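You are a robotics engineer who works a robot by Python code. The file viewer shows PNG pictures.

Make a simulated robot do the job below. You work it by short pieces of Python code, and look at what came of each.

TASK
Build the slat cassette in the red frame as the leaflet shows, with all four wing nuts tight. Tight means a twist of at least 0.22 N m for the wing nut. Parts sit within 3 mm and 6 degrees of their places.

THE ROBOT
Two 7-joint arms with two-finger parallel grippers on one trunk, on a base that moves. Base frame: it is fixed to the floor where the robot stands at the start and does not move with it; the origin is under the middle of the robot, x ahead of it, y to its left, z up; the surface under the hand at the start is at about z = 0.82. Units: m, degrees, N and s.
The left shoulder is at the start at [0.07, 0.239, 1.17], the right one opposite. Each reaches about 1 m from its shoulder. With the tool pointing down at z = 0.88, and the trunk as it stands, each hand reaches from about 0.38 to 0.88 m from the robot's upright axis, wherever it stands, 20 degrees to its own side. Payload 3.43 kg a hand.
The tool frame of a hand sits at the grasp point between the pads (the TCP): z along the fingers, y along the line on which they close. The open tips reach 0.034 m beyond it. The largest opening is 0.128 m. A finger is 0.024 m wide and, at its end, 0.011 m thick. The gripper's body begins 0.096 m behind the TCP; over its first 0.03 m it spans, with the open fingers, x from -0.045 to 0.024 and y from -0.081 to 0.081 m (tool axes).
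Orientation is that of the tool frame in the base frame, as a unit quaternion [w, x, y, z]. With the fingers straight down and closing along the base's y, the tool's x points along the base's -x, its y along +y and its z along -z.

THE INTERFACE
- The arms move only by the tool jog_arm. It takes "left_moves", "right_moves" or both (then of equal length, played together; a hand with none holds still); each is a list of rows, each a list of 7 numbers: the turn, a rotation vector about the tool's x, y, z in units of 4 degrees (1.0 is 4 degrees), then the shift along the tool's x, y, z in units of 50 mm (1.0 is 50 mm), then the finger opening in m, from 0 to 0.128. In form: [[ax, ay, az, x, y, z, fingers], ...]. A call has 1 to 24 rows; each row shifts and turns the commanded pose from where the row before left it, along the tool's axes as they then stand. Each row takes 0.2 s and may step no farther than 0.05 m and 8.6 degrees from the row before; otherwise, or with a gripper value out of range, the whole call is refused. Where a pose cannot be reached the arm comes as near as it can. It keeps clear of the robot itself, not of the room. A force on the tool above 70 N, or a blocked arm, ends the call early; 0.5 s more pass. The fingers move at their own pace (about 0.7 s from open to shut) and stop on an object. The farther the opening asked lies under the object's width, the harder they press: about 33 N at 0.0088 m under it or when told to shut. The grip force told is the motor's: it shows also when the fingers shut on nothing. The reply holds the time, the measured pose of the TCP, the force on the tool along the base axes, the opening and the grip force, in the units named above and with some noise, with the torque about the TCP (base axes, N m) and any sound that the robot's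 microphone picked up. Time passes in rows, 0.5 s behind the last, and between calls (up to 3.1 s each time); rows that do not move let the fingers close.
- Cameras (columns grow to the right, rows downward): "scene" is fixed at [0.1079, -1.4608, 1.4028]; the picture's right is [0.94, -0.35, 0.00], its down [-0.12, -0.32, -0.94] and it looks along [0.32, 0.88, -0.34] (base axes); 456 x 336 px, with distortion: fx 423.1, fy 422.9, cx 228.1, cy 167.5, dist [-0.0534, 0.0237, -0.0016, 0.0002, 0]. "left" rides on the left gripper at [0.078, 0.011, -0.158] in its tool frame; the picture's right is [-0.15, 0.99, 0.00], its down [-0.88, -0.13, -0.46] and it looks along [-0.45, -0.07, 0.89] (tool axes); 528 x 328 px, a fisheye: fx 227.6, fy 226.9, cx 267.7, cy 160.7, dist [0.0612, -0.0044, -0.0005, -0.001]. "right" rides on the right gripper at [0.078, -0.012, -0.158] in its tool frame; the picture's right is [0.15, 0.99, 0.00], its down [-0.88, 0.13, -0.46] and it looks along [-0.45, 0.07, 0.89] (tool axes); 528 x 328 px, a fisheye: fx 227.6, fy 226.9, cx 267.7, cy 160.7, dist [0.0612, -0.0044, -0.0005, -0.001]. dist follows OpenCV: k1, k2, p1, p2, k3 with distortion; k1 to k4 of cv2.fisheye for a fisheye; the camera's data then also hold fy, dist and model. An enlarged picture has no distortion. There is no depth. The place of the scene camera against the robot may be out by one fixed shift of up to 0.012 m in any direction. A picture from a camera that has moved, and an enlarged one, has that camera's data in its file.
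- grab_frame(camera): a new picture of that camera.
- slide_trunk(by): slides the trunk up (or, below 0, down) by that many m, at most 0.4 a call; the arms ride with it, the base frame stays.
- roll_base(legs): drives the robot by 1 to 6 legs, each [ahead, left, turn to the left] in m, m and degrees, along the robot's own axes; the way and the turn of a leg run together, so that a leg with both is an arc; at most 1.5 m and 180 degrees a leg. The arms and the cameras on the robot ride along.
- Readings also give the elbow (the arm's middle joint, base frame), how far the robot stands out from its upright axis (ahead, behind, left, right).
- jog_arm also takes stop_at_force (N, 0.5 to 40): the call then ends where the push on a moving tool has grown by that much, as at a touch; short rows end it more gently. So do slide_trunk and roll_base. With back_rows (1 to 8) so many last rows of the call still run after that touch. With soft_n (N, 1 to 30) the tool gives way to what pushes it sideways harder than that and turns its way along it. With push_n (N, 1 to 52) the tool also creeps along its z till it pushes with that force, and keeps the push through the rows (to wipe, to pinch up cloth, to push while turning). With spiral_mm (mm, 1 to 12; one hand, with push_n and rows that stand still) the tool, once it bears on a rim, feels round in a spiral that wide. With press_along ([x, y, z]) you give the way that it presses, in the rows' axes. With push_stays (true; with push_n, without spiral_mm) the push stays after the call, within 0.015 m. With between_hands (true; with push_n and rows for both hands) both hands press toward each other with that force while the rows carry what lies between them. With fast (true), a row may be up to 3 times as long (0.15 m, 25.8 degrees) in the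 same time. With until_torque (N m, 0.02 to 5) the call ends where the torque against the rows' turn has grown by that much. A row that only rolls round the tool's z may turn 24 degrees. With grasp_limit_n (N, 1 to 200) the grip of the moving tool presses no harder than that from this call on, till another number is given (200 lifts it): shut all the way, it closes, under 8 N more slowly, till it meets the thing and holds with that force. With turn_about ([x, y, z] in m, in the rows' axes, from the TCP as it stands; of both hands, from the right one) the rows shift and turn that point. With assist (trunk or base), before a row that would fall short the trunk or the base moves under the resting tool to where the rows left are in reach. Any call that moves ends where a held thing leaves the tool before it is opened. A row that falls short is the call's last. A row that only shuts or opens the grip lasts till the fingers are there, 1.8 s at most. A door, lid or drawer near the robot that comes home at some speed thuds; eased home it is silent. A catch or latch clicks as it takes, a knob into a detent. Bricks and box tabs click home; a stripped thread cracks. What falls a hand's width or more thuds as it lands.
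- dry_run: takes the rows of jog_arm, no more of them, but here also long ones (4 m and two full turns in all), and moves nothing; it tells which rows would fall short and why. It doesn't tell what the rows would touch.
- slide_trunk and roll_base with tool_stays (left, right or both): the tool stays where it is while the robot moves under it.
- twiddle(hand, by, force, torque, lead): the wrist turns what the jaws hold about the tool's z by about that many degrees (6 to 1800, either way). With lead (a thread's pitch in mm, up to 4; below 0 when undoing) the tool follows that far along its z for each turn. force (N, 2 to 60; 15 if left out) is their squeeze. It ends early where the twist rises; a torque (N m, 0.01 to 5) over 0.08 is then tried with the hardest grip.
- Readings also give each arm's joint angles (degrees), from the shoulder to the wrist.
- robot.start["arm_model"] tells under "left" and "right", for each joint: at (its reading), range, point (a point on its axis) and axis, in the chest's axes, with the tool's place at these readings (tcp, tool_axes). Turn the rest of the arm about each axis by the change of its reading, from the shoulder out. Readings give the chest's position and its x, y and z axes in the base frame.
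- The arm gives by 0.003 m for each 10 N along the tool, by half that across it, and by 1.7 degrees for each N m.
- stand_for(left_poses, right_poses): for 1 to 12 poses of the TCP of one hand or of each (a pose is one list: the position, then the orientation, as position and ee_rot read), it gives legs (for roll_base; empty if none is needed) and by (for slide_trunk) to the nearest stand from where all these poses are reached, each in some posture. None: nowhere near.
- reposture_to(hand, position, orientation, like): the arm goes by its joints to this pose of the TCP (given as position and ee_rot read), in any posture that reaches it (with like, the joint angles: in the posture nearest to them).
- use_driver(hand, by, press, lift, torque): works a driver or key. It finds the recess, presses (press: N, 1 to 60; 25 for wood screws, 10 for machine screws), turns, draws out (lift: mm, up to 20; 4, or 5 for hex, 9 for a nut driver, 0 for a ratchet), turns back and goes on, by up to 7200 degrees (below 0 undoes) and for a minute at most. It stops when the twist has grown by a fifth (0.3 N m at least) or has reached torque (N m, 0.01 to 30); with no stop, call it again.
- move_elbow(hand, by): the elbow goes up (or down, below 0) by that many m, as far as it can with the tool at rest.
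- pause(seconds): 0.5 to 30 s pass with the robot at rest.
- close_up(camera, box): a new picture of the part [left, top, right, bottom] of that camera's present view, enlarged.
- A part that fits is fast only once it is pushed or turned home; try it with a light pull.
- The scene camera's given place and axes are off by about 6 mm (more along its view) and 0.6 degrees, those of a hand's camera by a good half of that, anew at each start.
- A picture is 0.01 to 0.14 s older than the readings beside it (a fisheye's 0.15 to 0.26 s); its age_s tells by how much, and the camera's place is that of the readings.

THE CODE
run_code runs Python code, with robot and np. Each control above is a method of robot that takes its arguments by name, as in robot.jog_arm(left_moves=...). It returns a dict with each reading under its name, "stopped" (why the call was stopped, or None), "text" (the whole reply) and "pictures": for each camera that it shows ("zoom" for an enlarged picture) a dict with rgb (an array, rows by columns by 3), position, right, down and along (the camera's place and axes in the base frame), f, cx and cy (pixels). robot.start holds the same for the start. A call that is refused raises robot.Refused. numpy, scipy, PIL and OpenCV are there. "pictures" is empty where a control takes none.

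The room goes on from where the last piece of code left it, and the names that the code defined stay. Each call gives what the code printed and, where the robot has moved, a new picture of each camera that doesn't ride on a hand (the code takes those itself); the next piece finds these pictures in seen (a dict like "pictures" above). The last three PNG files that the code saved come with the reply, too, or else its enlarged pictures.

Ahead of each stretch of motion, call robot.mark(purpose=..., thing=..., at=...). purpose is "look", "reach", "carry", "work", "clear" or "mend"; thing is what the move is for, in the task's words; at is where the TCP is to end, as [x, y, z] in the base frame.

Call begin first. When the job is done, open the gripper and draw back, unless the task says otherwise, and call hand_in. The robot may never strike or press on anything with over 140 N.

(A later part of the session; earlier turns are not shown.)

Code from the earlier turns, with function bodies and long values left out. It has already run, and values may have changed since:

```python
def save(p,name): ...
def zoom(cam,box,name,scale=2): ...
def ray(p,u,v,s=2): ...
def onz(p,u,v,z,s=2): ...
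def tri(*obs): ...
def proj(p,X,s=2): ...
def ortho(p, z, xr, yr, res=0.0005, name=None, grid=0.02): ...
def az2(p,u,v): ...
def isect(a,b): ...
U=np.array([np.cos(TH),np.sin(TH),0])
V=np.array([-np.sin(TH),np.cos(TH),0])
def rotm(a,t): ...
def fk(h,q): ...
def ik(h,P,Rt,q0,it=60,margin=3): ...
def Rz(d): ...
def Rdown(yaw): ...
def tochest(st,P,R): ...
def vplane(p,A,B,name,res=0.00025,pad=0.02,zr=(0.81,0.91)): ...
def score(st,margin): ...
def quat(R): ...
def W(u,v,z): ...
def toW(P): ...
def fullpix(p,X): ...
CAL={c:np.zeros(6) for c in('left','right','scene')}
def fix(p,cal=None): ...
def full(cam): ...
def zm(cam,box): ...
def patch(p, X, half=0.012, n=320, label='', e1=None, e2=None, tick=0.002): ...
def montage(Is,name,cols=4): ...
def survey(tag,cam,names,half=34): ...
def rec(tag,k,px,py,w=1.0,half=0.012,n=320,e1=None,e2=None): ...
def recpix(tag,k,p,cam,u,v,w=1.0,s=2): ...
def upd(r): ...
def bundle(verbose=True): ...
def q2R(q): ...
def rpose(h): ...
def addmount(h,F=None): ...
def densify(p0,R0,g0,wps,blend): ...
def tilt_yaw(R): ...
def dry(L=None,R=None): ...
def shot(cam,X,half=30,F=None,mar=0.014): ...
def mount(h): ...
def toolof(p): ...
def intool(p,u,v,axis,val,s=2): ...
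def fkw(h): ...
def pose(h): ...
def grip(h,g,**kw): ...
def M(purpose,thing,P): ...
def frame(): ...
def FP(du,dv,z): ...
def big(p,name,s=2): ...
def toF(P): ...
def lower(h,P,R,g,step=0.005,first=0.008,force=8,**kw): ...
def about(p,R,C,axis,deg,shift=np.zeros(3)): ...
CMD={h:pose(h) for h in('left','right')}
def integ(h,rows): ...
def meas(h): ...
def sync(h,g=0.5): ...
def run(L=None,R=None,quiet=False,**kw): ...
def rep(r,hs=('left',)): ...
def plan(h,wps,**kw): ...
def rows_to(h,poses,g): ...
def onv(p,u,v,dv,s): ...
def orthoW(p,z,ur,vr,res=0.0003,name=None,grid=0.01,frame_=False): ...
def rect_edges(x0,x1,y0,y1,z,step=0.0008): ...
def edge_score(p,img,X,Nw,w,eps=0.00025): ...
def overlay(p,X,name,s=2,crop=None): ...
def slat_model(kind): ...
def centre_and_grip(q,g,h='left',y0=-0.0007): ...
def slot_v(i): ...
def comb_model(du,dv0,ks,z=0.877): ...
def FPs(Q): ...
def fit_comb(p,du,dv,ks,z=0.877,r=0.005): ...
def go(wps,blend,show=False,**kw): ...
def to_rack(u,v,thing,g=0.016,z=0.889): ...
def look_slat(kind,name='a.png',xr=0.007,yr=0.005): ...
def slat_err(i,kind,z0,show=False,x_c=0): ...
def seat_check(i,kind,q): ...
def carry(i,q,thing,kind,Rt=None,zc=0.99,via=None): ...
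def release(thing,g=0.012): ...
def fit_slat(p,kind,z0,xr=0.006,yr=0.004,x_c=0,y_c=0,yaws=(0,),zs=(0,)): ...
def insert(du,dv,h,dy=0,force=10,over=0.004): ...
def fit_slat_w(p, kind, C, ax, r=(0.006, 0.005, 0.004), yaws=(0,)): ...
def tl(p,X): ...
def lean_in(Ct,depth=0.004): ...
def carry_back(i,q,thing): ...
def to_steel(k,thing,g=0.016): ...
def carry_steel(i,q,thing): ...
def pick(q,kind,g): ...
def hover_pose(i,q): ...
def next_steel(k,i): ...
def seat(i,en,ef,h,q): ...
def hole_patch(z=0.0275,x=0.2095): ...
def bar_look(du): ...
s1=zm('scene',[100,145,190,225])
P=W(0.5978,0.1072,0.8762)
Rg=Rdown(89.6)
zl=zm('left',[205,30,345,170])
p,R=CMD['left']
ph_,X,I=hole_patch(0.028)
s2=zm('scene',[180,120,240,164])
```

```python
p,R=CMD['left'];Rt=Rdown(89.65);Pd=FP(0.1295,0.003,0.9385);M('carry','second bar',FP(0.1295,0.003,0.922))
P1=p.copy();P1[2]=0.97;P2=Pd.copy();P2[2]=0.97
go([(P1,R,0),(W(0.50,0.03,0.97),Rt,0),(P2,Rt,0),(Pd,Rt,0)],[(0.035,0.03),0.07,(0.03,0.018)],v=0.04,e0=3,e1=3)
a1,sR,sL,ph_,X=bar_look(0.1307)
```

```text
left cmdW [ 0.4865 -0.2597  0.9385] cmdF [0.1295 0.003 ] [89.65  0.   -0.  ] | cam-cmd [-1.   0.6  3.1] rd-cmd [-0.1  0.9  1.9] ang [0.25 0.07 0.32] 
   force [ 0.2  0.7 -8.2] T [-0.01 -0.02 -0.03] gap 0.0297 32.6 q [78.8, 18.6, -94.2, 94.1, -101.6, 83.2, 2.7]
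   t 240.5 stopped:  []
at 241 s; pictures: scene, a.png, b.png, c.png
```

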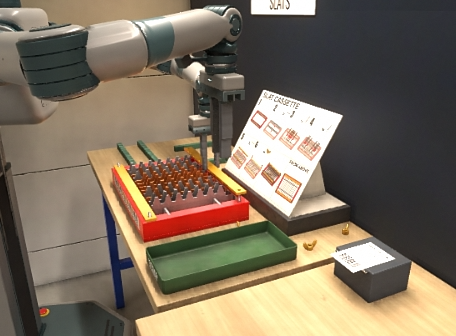

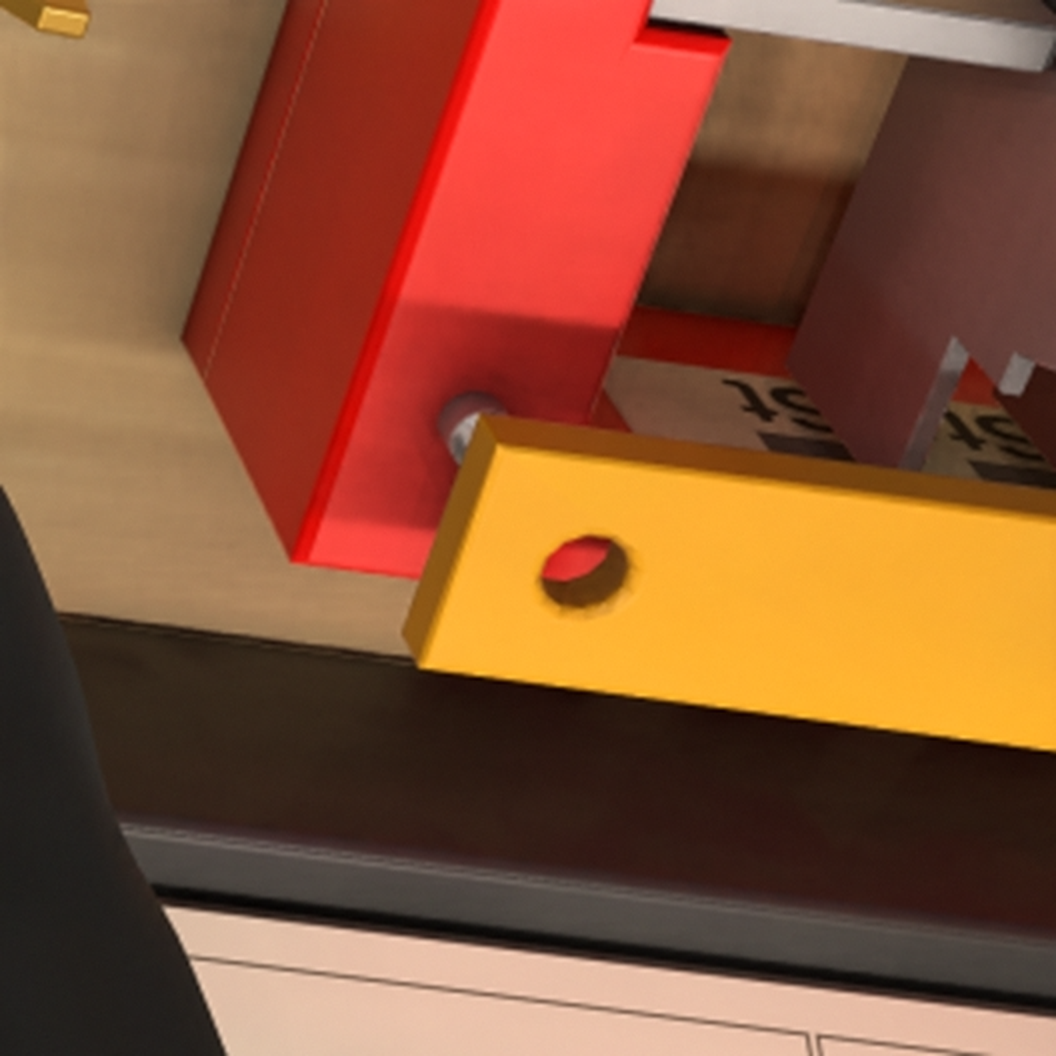

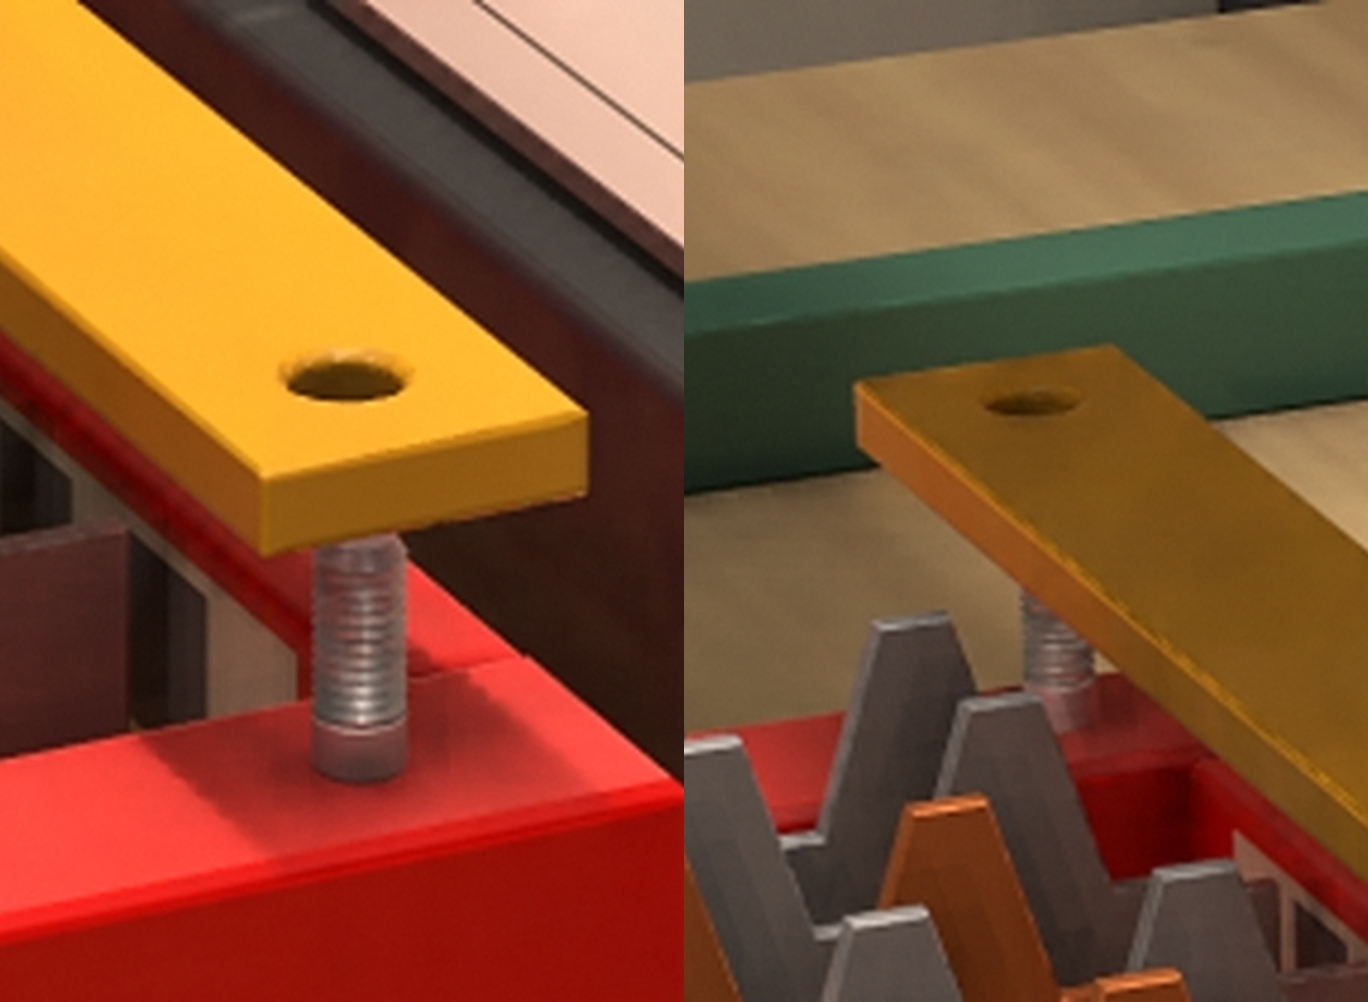

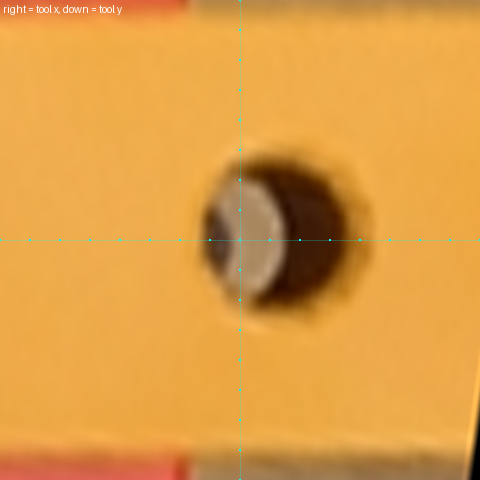

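```python
H,e=tri((fix(a1),588,576),(fix(sR),344+342,374,3));S,e2=tri((fix(a1),474,427),(fix(sR),361+342,762,3));print('hole',toF(H),e,'stud base',toF(S),e2)
print('left hole',onv(sL,1031-342,400,toF(H)[1]+0.419,3),'left stud',onv(sL,1061-342,690,0.2095,3))
```

```text
hole [ 0.1296 -0.2083  0.9141] [0.0005, 0.0005] stud base [ 0.1308 -0.2099  0.8793] [0.0003, 0.0003]
left hole [0.1292 0.2111 0.9155] left stud [0.1309 0.2098 0.8826]
at 241 s; pictures: none, as the robot has not moved
```

```python
p,R=CMD['left'];p1=p+U*0.0011-V*0.0009
ps=[(p1-[0,0,z],R) for z in(0.002,0.005,0.008,0.0105,0.013,0.015)]
r=run(rows_to('left',ps,0.0),stop_at_force=6)
if not r['stopped'] and np.linalg.norm(r['left_wrist_torque'][:2])<0.1 and r['left_force'][2]<-6.3:
    p,R=CMD['left'];r=run(rows_to('left',[(p-[0,0,0.003*k],R) for k in range(1,6)],0.0),stop_at_force=5)
s1=zm('scene',[175,135,265,215]);big(s1,'b.png',3)
```

```text
left cmdW [ 0.4876 -0.2606  0.9339] cmdF [0.1306 0.0021] [89.65  0.   -0.  ] | cam-cmd [-0.2 -0.2  0.7] rd-cmd [ 0.2  0.1 -0.7] ang [ 0.1   0.01 -0.01] 
   force [-0.7 -1.5 -6.7] T [0.07 0.02 0.09] gap 0.0297 32.6 q [78.2, 18.5, -94.4, 93.5, -102.0, 82.6, 2.1]
   t 242.1 stopped: stopped in row 6 (left hand): the force on the tool changed by as much as was asked; the c []
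at 242 s; pictures: scene, b.png
```

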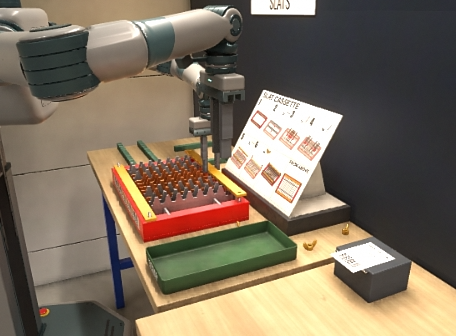

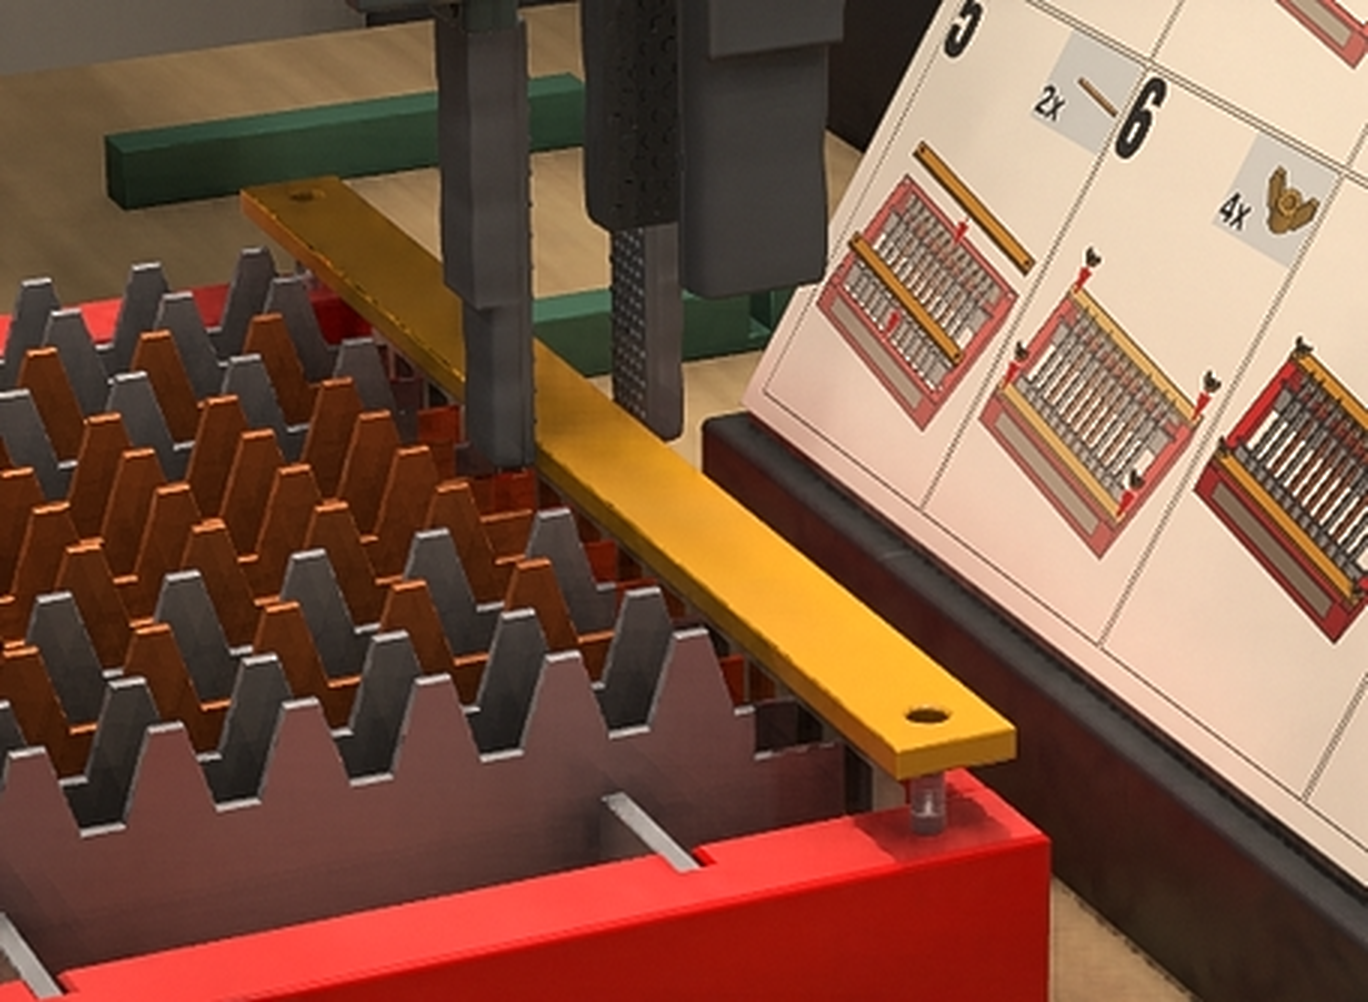

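```python
a1,sR,sL,ph_,X=bar_look(0.1307)
```

```text
at 242 s; pictures: a.png, b.png, c.png
```

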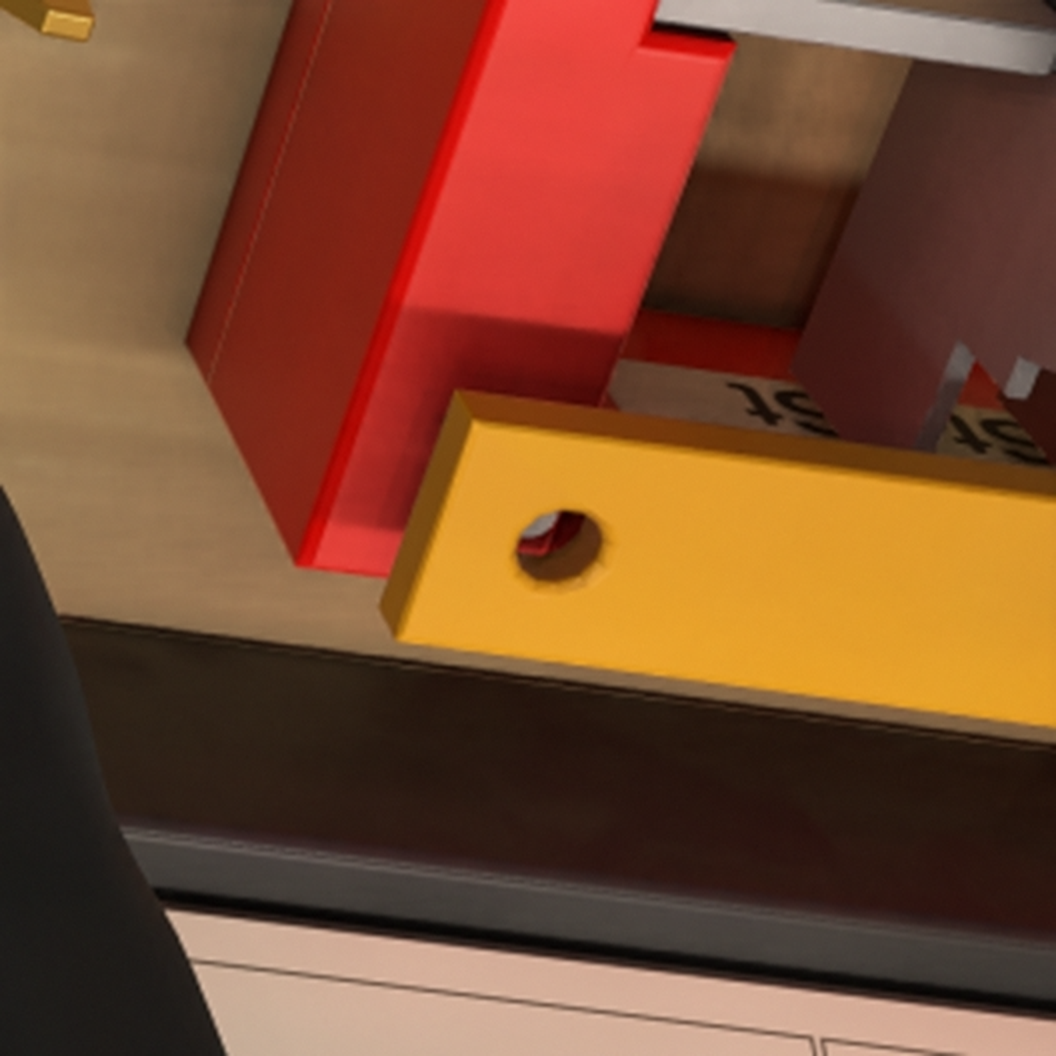

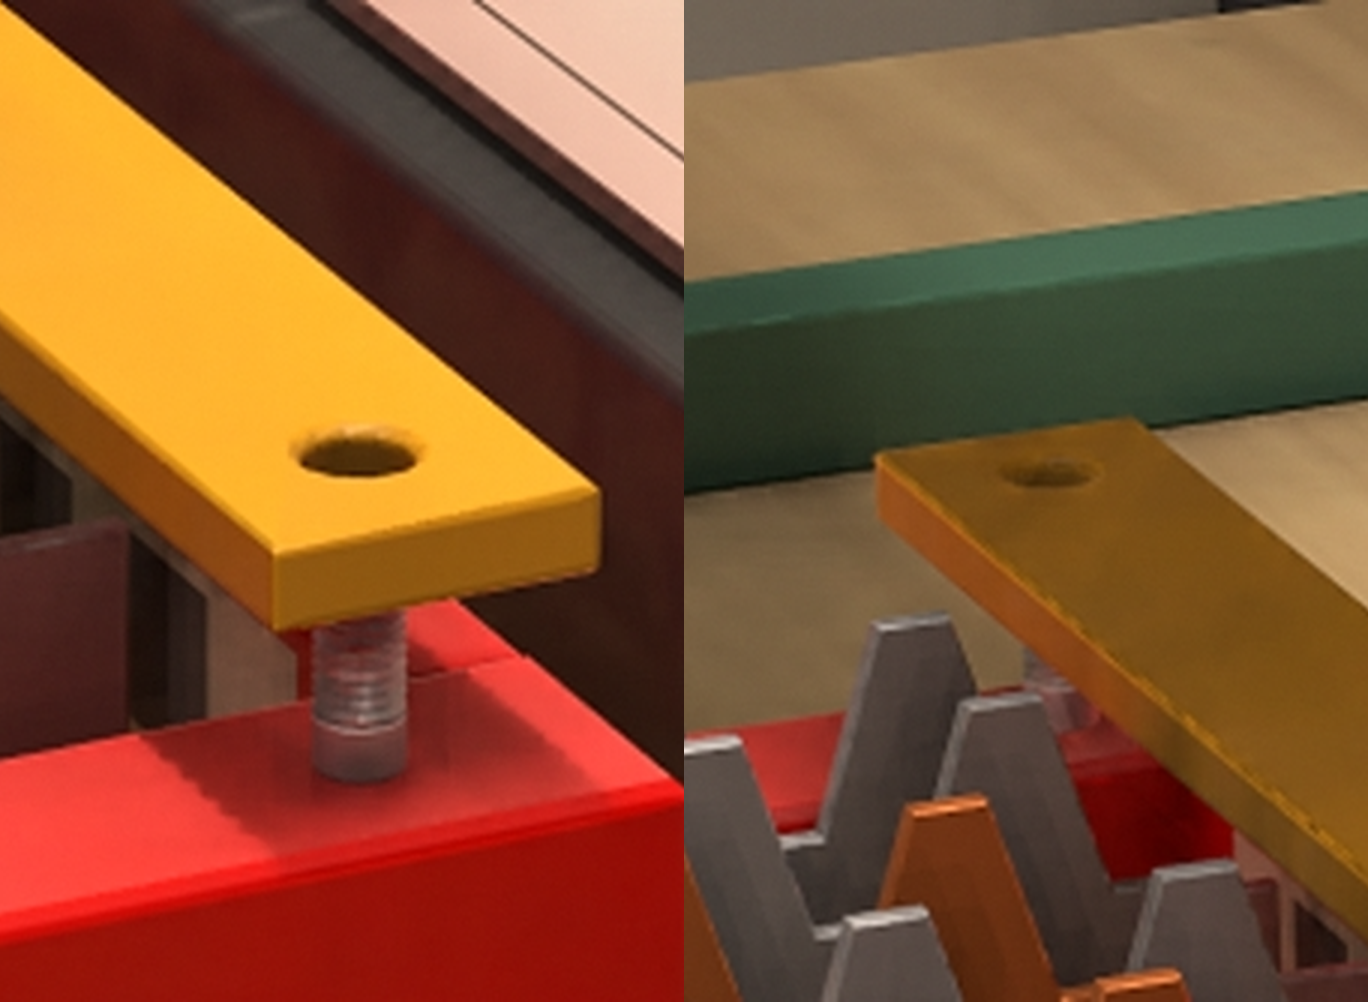

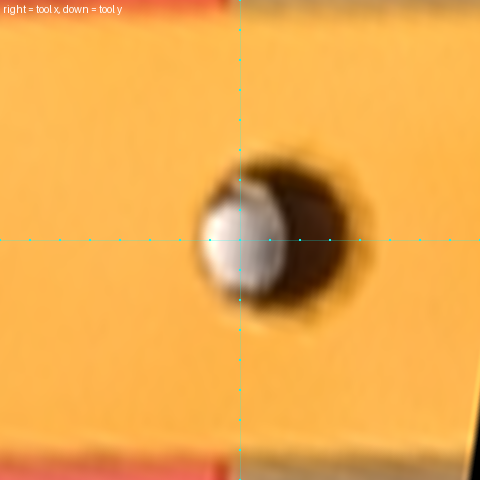

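```python
H,e=tri((fix(a1),561,550),(fix(sR),357+342,451,3));S,e2=tri((fix(a1),480,431),(fix(sR),361+342,762,3));print('hole',toF(H),e,'stud base',toF(S),e2)
print('left hole',onv(sL,1051-342,471,toF(H)[1]+0.419,3))
dv=float(np.clip(toF(S)[1]-toF(H)[1],-0.0022,-0.001));print(dv)
p,R=CMD['left'];p1=p+V*dv
ps=[(p+V*dv*0.5+[0,0,0.0003],R),(p1,R)]+[(p1-[0,0,z],R) for z in(0.0015,0.0035,0.006,0.008)]
r=run(rows_to('left',ps,0.0),stop_at_force=7)
s1=zm('scene',[175,135,265,215]);big(s1,'b.png',3)
```

```text
hole [ 0.1305 -0.2091  0.9074] [0.0005, 0.0005] stud base [ 0.1312 -0.2092  0.8789] [0.0002, 0.0002]
left hole [0.1308 0.2102 0.9075]
-0.001
left cmdW [ 0.4876 -0.2616  0.9324] cmdF [0.1306 0.0011] [89.65  0.   -0.  ] | cam-cmd [-0.1 -0.4  0.2] rd-cmd [-0.1  0.9 -0.2] ang [0.17 0.06 0.24] 
   force [-0.1 -2.  -8.3] T [ 0.05 -0.   -0.11] gap 0.0297 33.2 q [78.1, 18.2, -94.4, 93.2, -102.1, 82.7, 2.2]
   t 243.8 stopped: stopped in row 6 (left hand): the force on the tool changed by as much as was asked; the c []
at 244 s; pictures: scene, b.png
```

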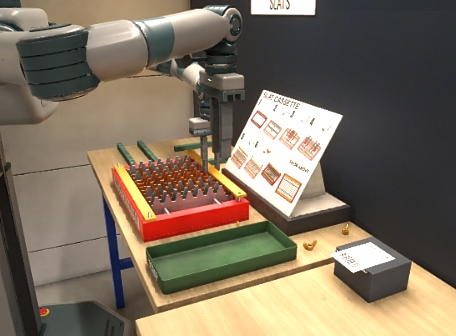

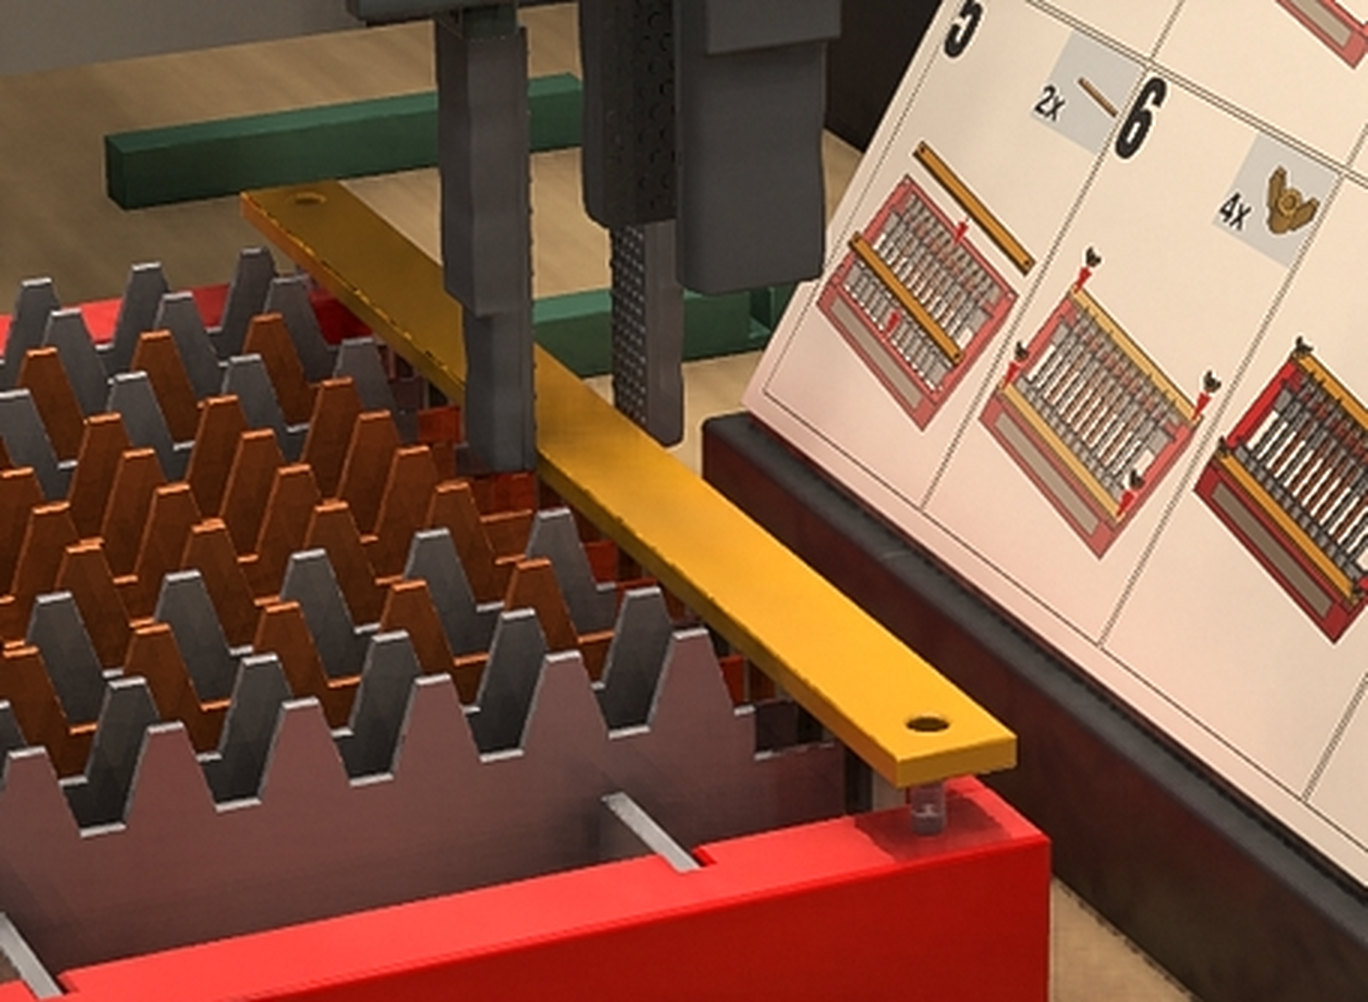

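```python
a1,sR,sL,ph_,X=bar_look(0.1307);save(a1,'a.png')
```

```text
at 244 s; pictures: b.png, c.png, a.png
```

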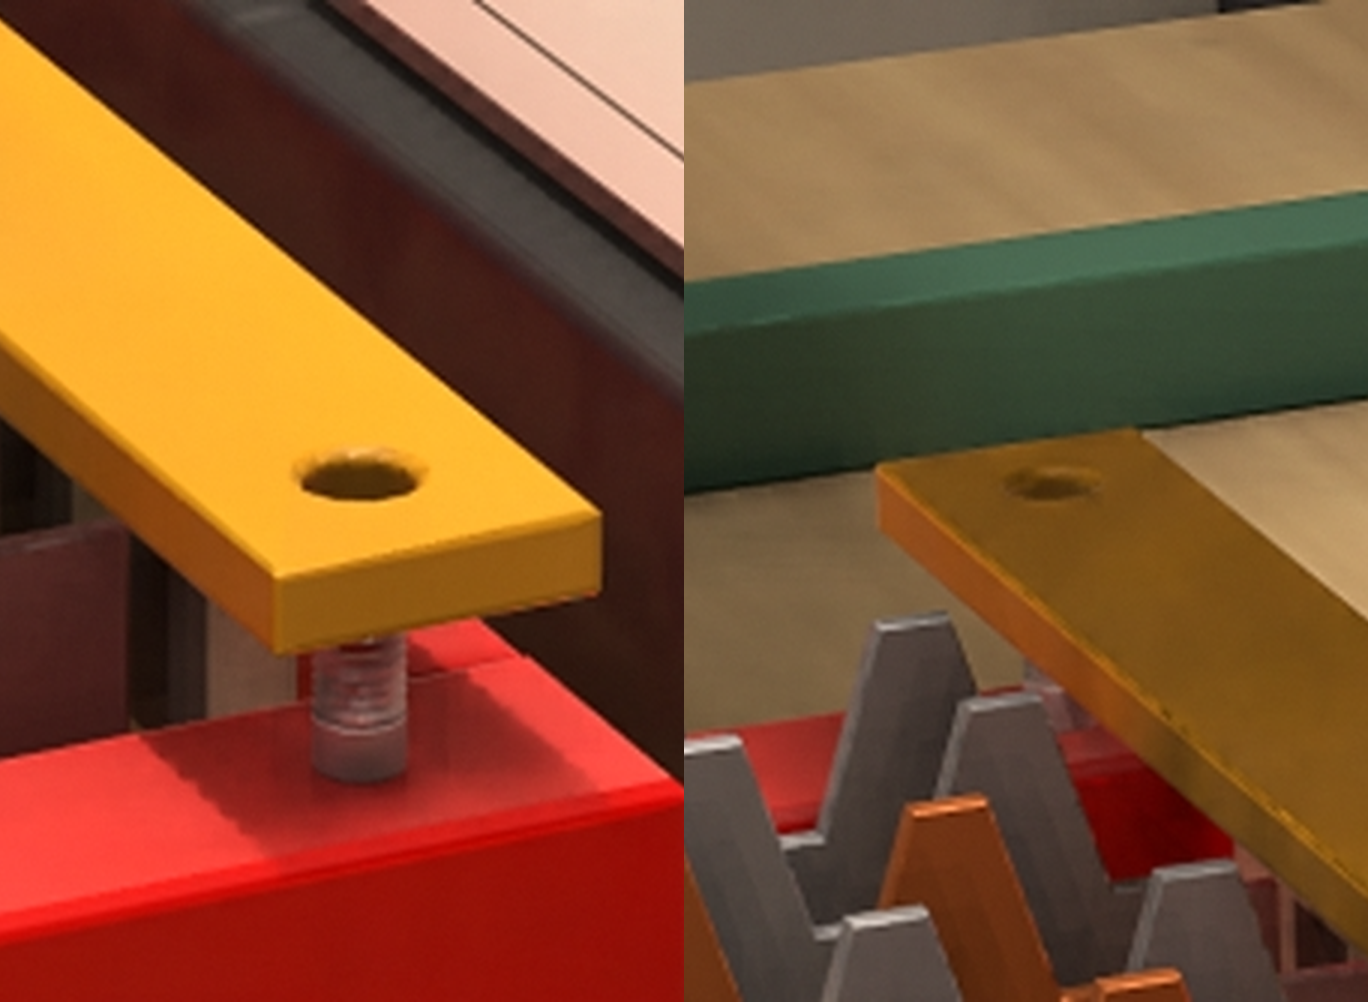

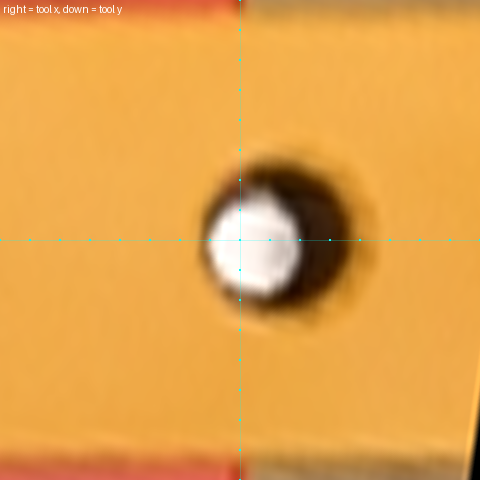

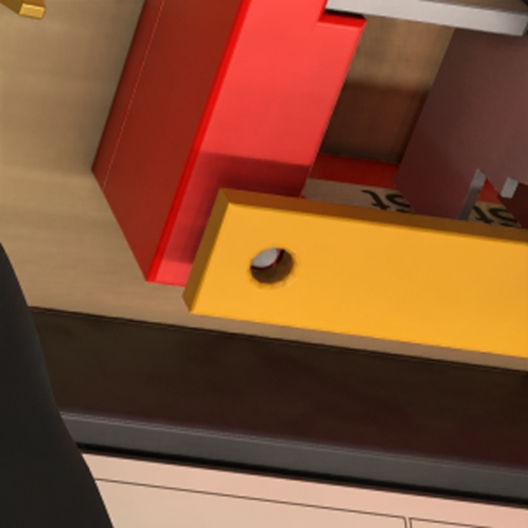

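```python
p,R=CMD['left'];p1=p-V*0.0013
ps=[(p1,R)]+[(p1-[0,0,z],R) for z in(0.0015,0.0035,0.006,0.008)]
r=run(rows_to('left',ps,0.0),stop_at_force=12)
if not r['stopped'] and np.linalg.norm(r['left_wrist_torque'][:2])<0.15 and r['left_force'][2]<-5.5:
    p,R=CMD['left'];r=run(rows_to('left',[(p-[0,0,0.003*k],R) for k in range(1,6)],0.0),stop_at_force=5)
s1=zm('scene',[175,135,265,215]);big(s1,'b.png',3)
```

```text
left cmdW [ 0.4876 -0.2629  0.9244] cmdF [ 0.1306 -0.0002] [89.65  0.   -0.  ] | cam-cmd [-0.6  1.4  0.3] rd-cmd [-1.3  1.5  0.1] ang [0.15 0.09 0.32] 
   force [-0.7  0.6 -8.5] T [ 0.04 -0.05  0.01] gap 0.0297 32.9 q [77.5, 18.0, -94.8, 92.8, -102.8, 82.2, 2.2]
   t 245.3 stopped:  []
left cmdW [ 0.4876 -0.2629  0.9132] cmdF [ 0.1306 -0.0002] [89.65  0.   -0.  ] | cam-cmd [-0.7  0.3  0.4] rd-cmd [-0.2  1.1 -0.4] ang [0.13 0.06 0.05] 
   force [-0.3  0.2 -7.8] T [-0.14  0.   -0.01] gap 0.0297 33.0 q [76.6, 17.9, -95.1, 92.1, -103.5, 81.4, 1.8]
   t 247.1 stopped: stopped in row 5 (left hand): the force on the tool changed by as much as was asked; the c []
at 247 s; pictures: scene, b.png
```

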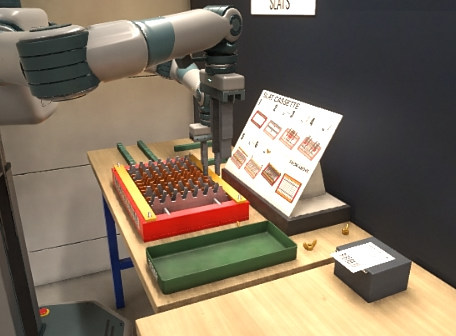

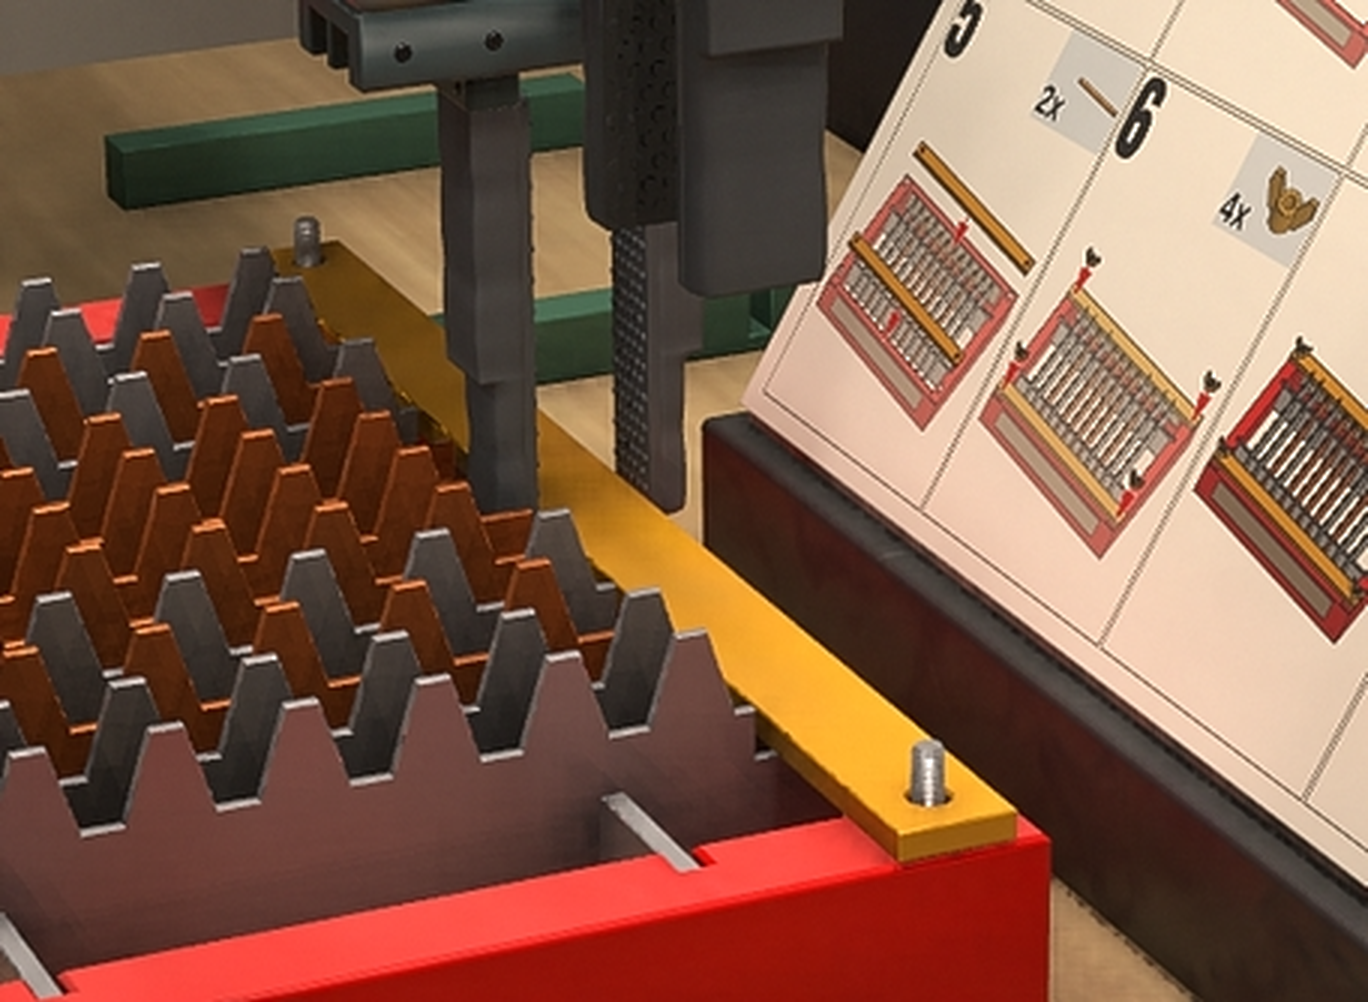

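```python
sN=zm('scene',[295,212,360,260]);big(sN,'a.png',3)
rN=shot('right',W(0.4566,-0.54,0.833),14,mar=0.0);big(rN,'b.png')
F=full('right');big(F,'c.png')
```

```text
at 247 s; pictures: a.png, b.png, c.png
```

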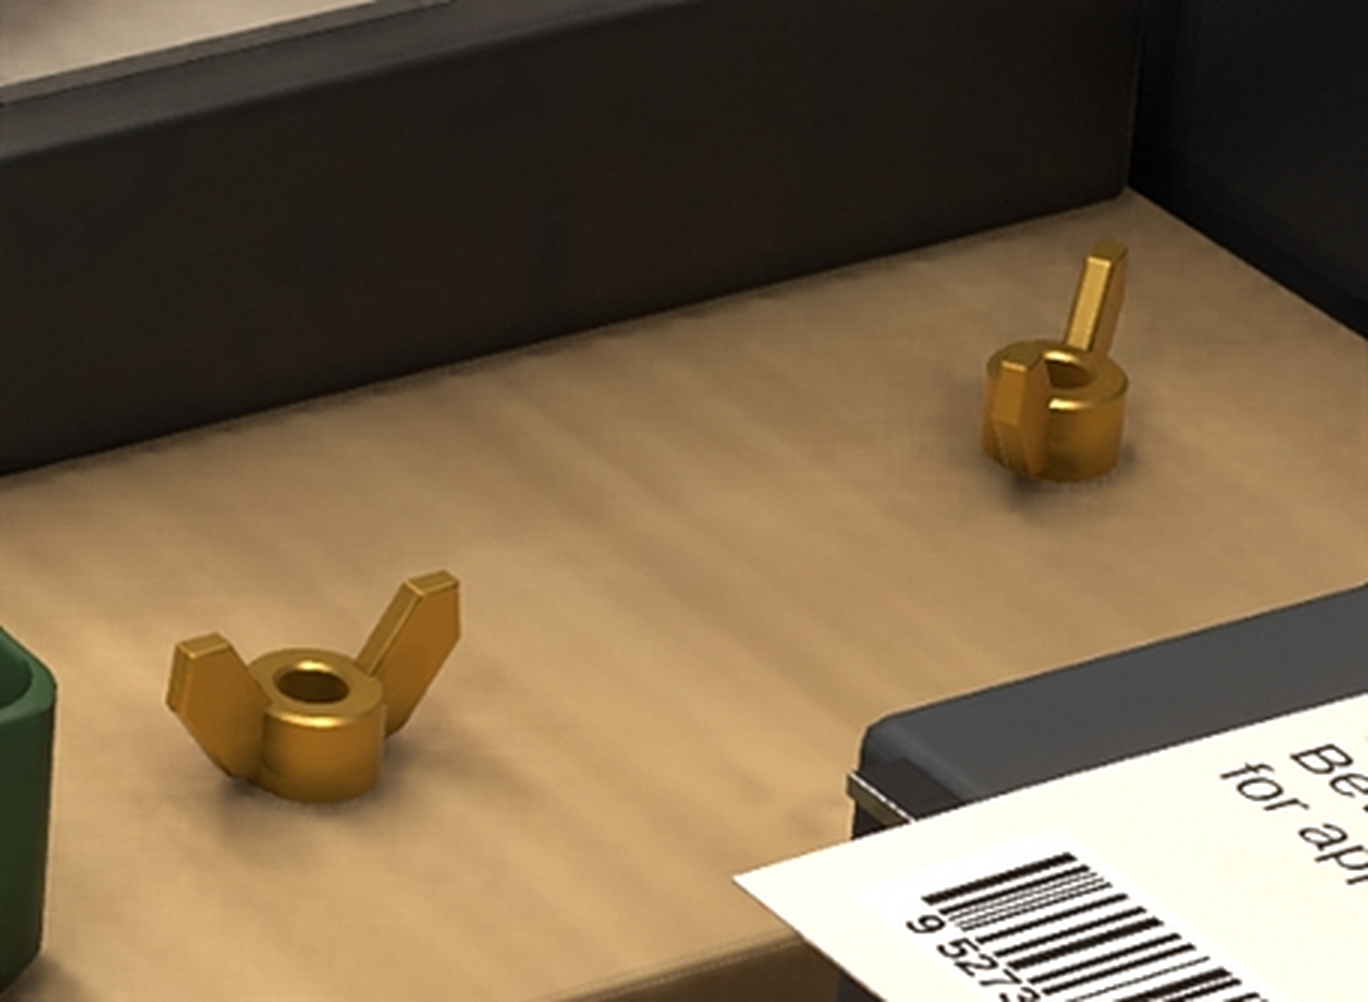

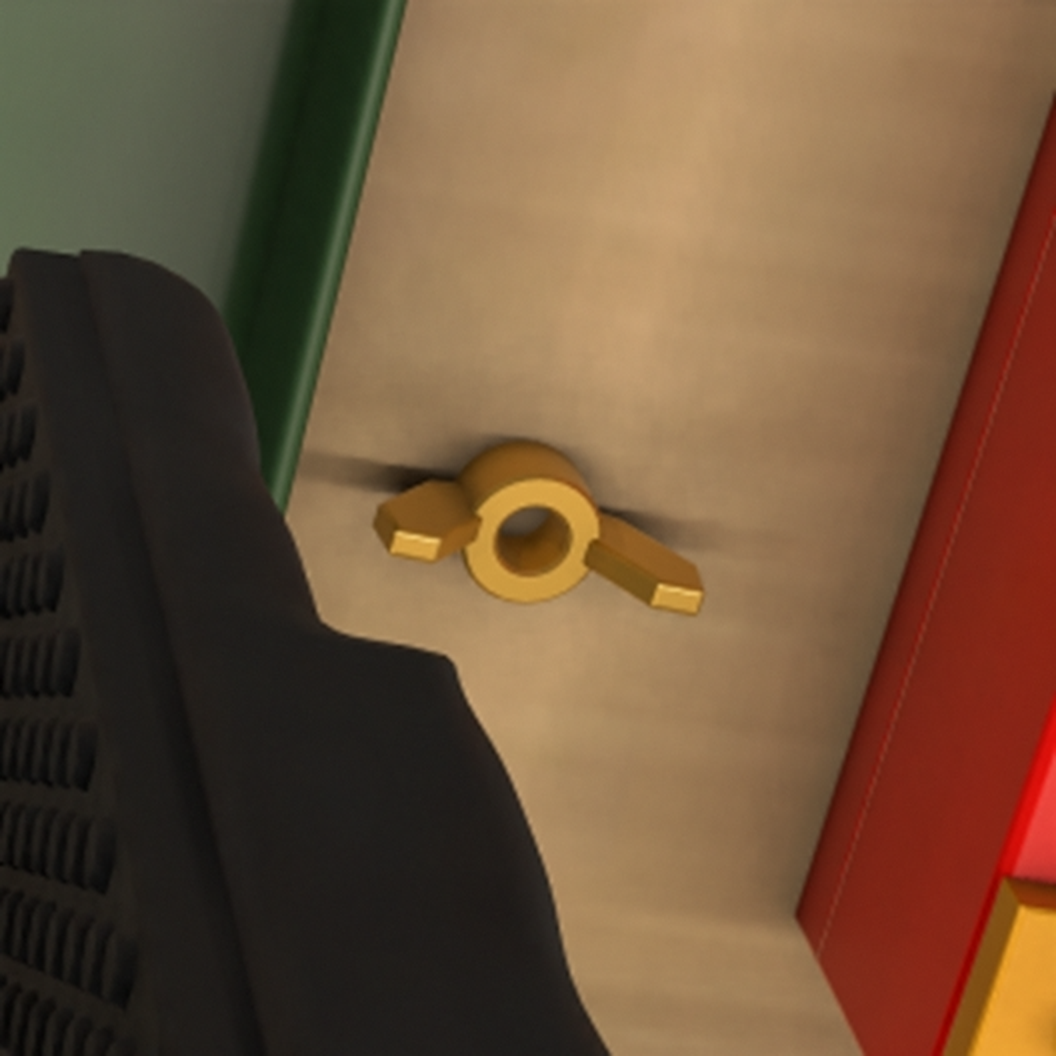

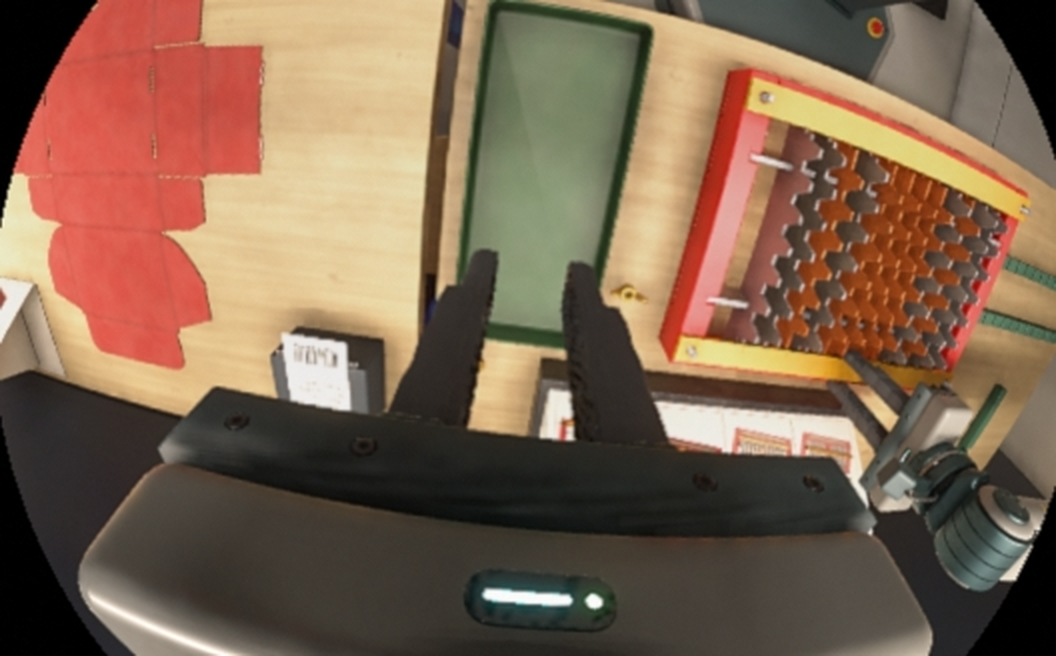

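```python
print(CAL)
ps=full('scene'); big(ps,'s.png',2)
pl=full('left'); big(pl,'l.png',2)
pr=full('right'); big(pr,'r.png',2)
```

```text
{'left': array([-0.0019,  0.0006, -0.0007, -0.0012, -0.0006, -0.0033]), 'right': array([ 0.0036,  0.001 ,  0.0008, -0.0009, -0.0034,  0.0002]), 'scene': array([-0.0012,  0.0087,  0.0066, -0.0045,  0.0015,  0.0068])}
at 247 s; pictures: s.png, l.png, r.png
```

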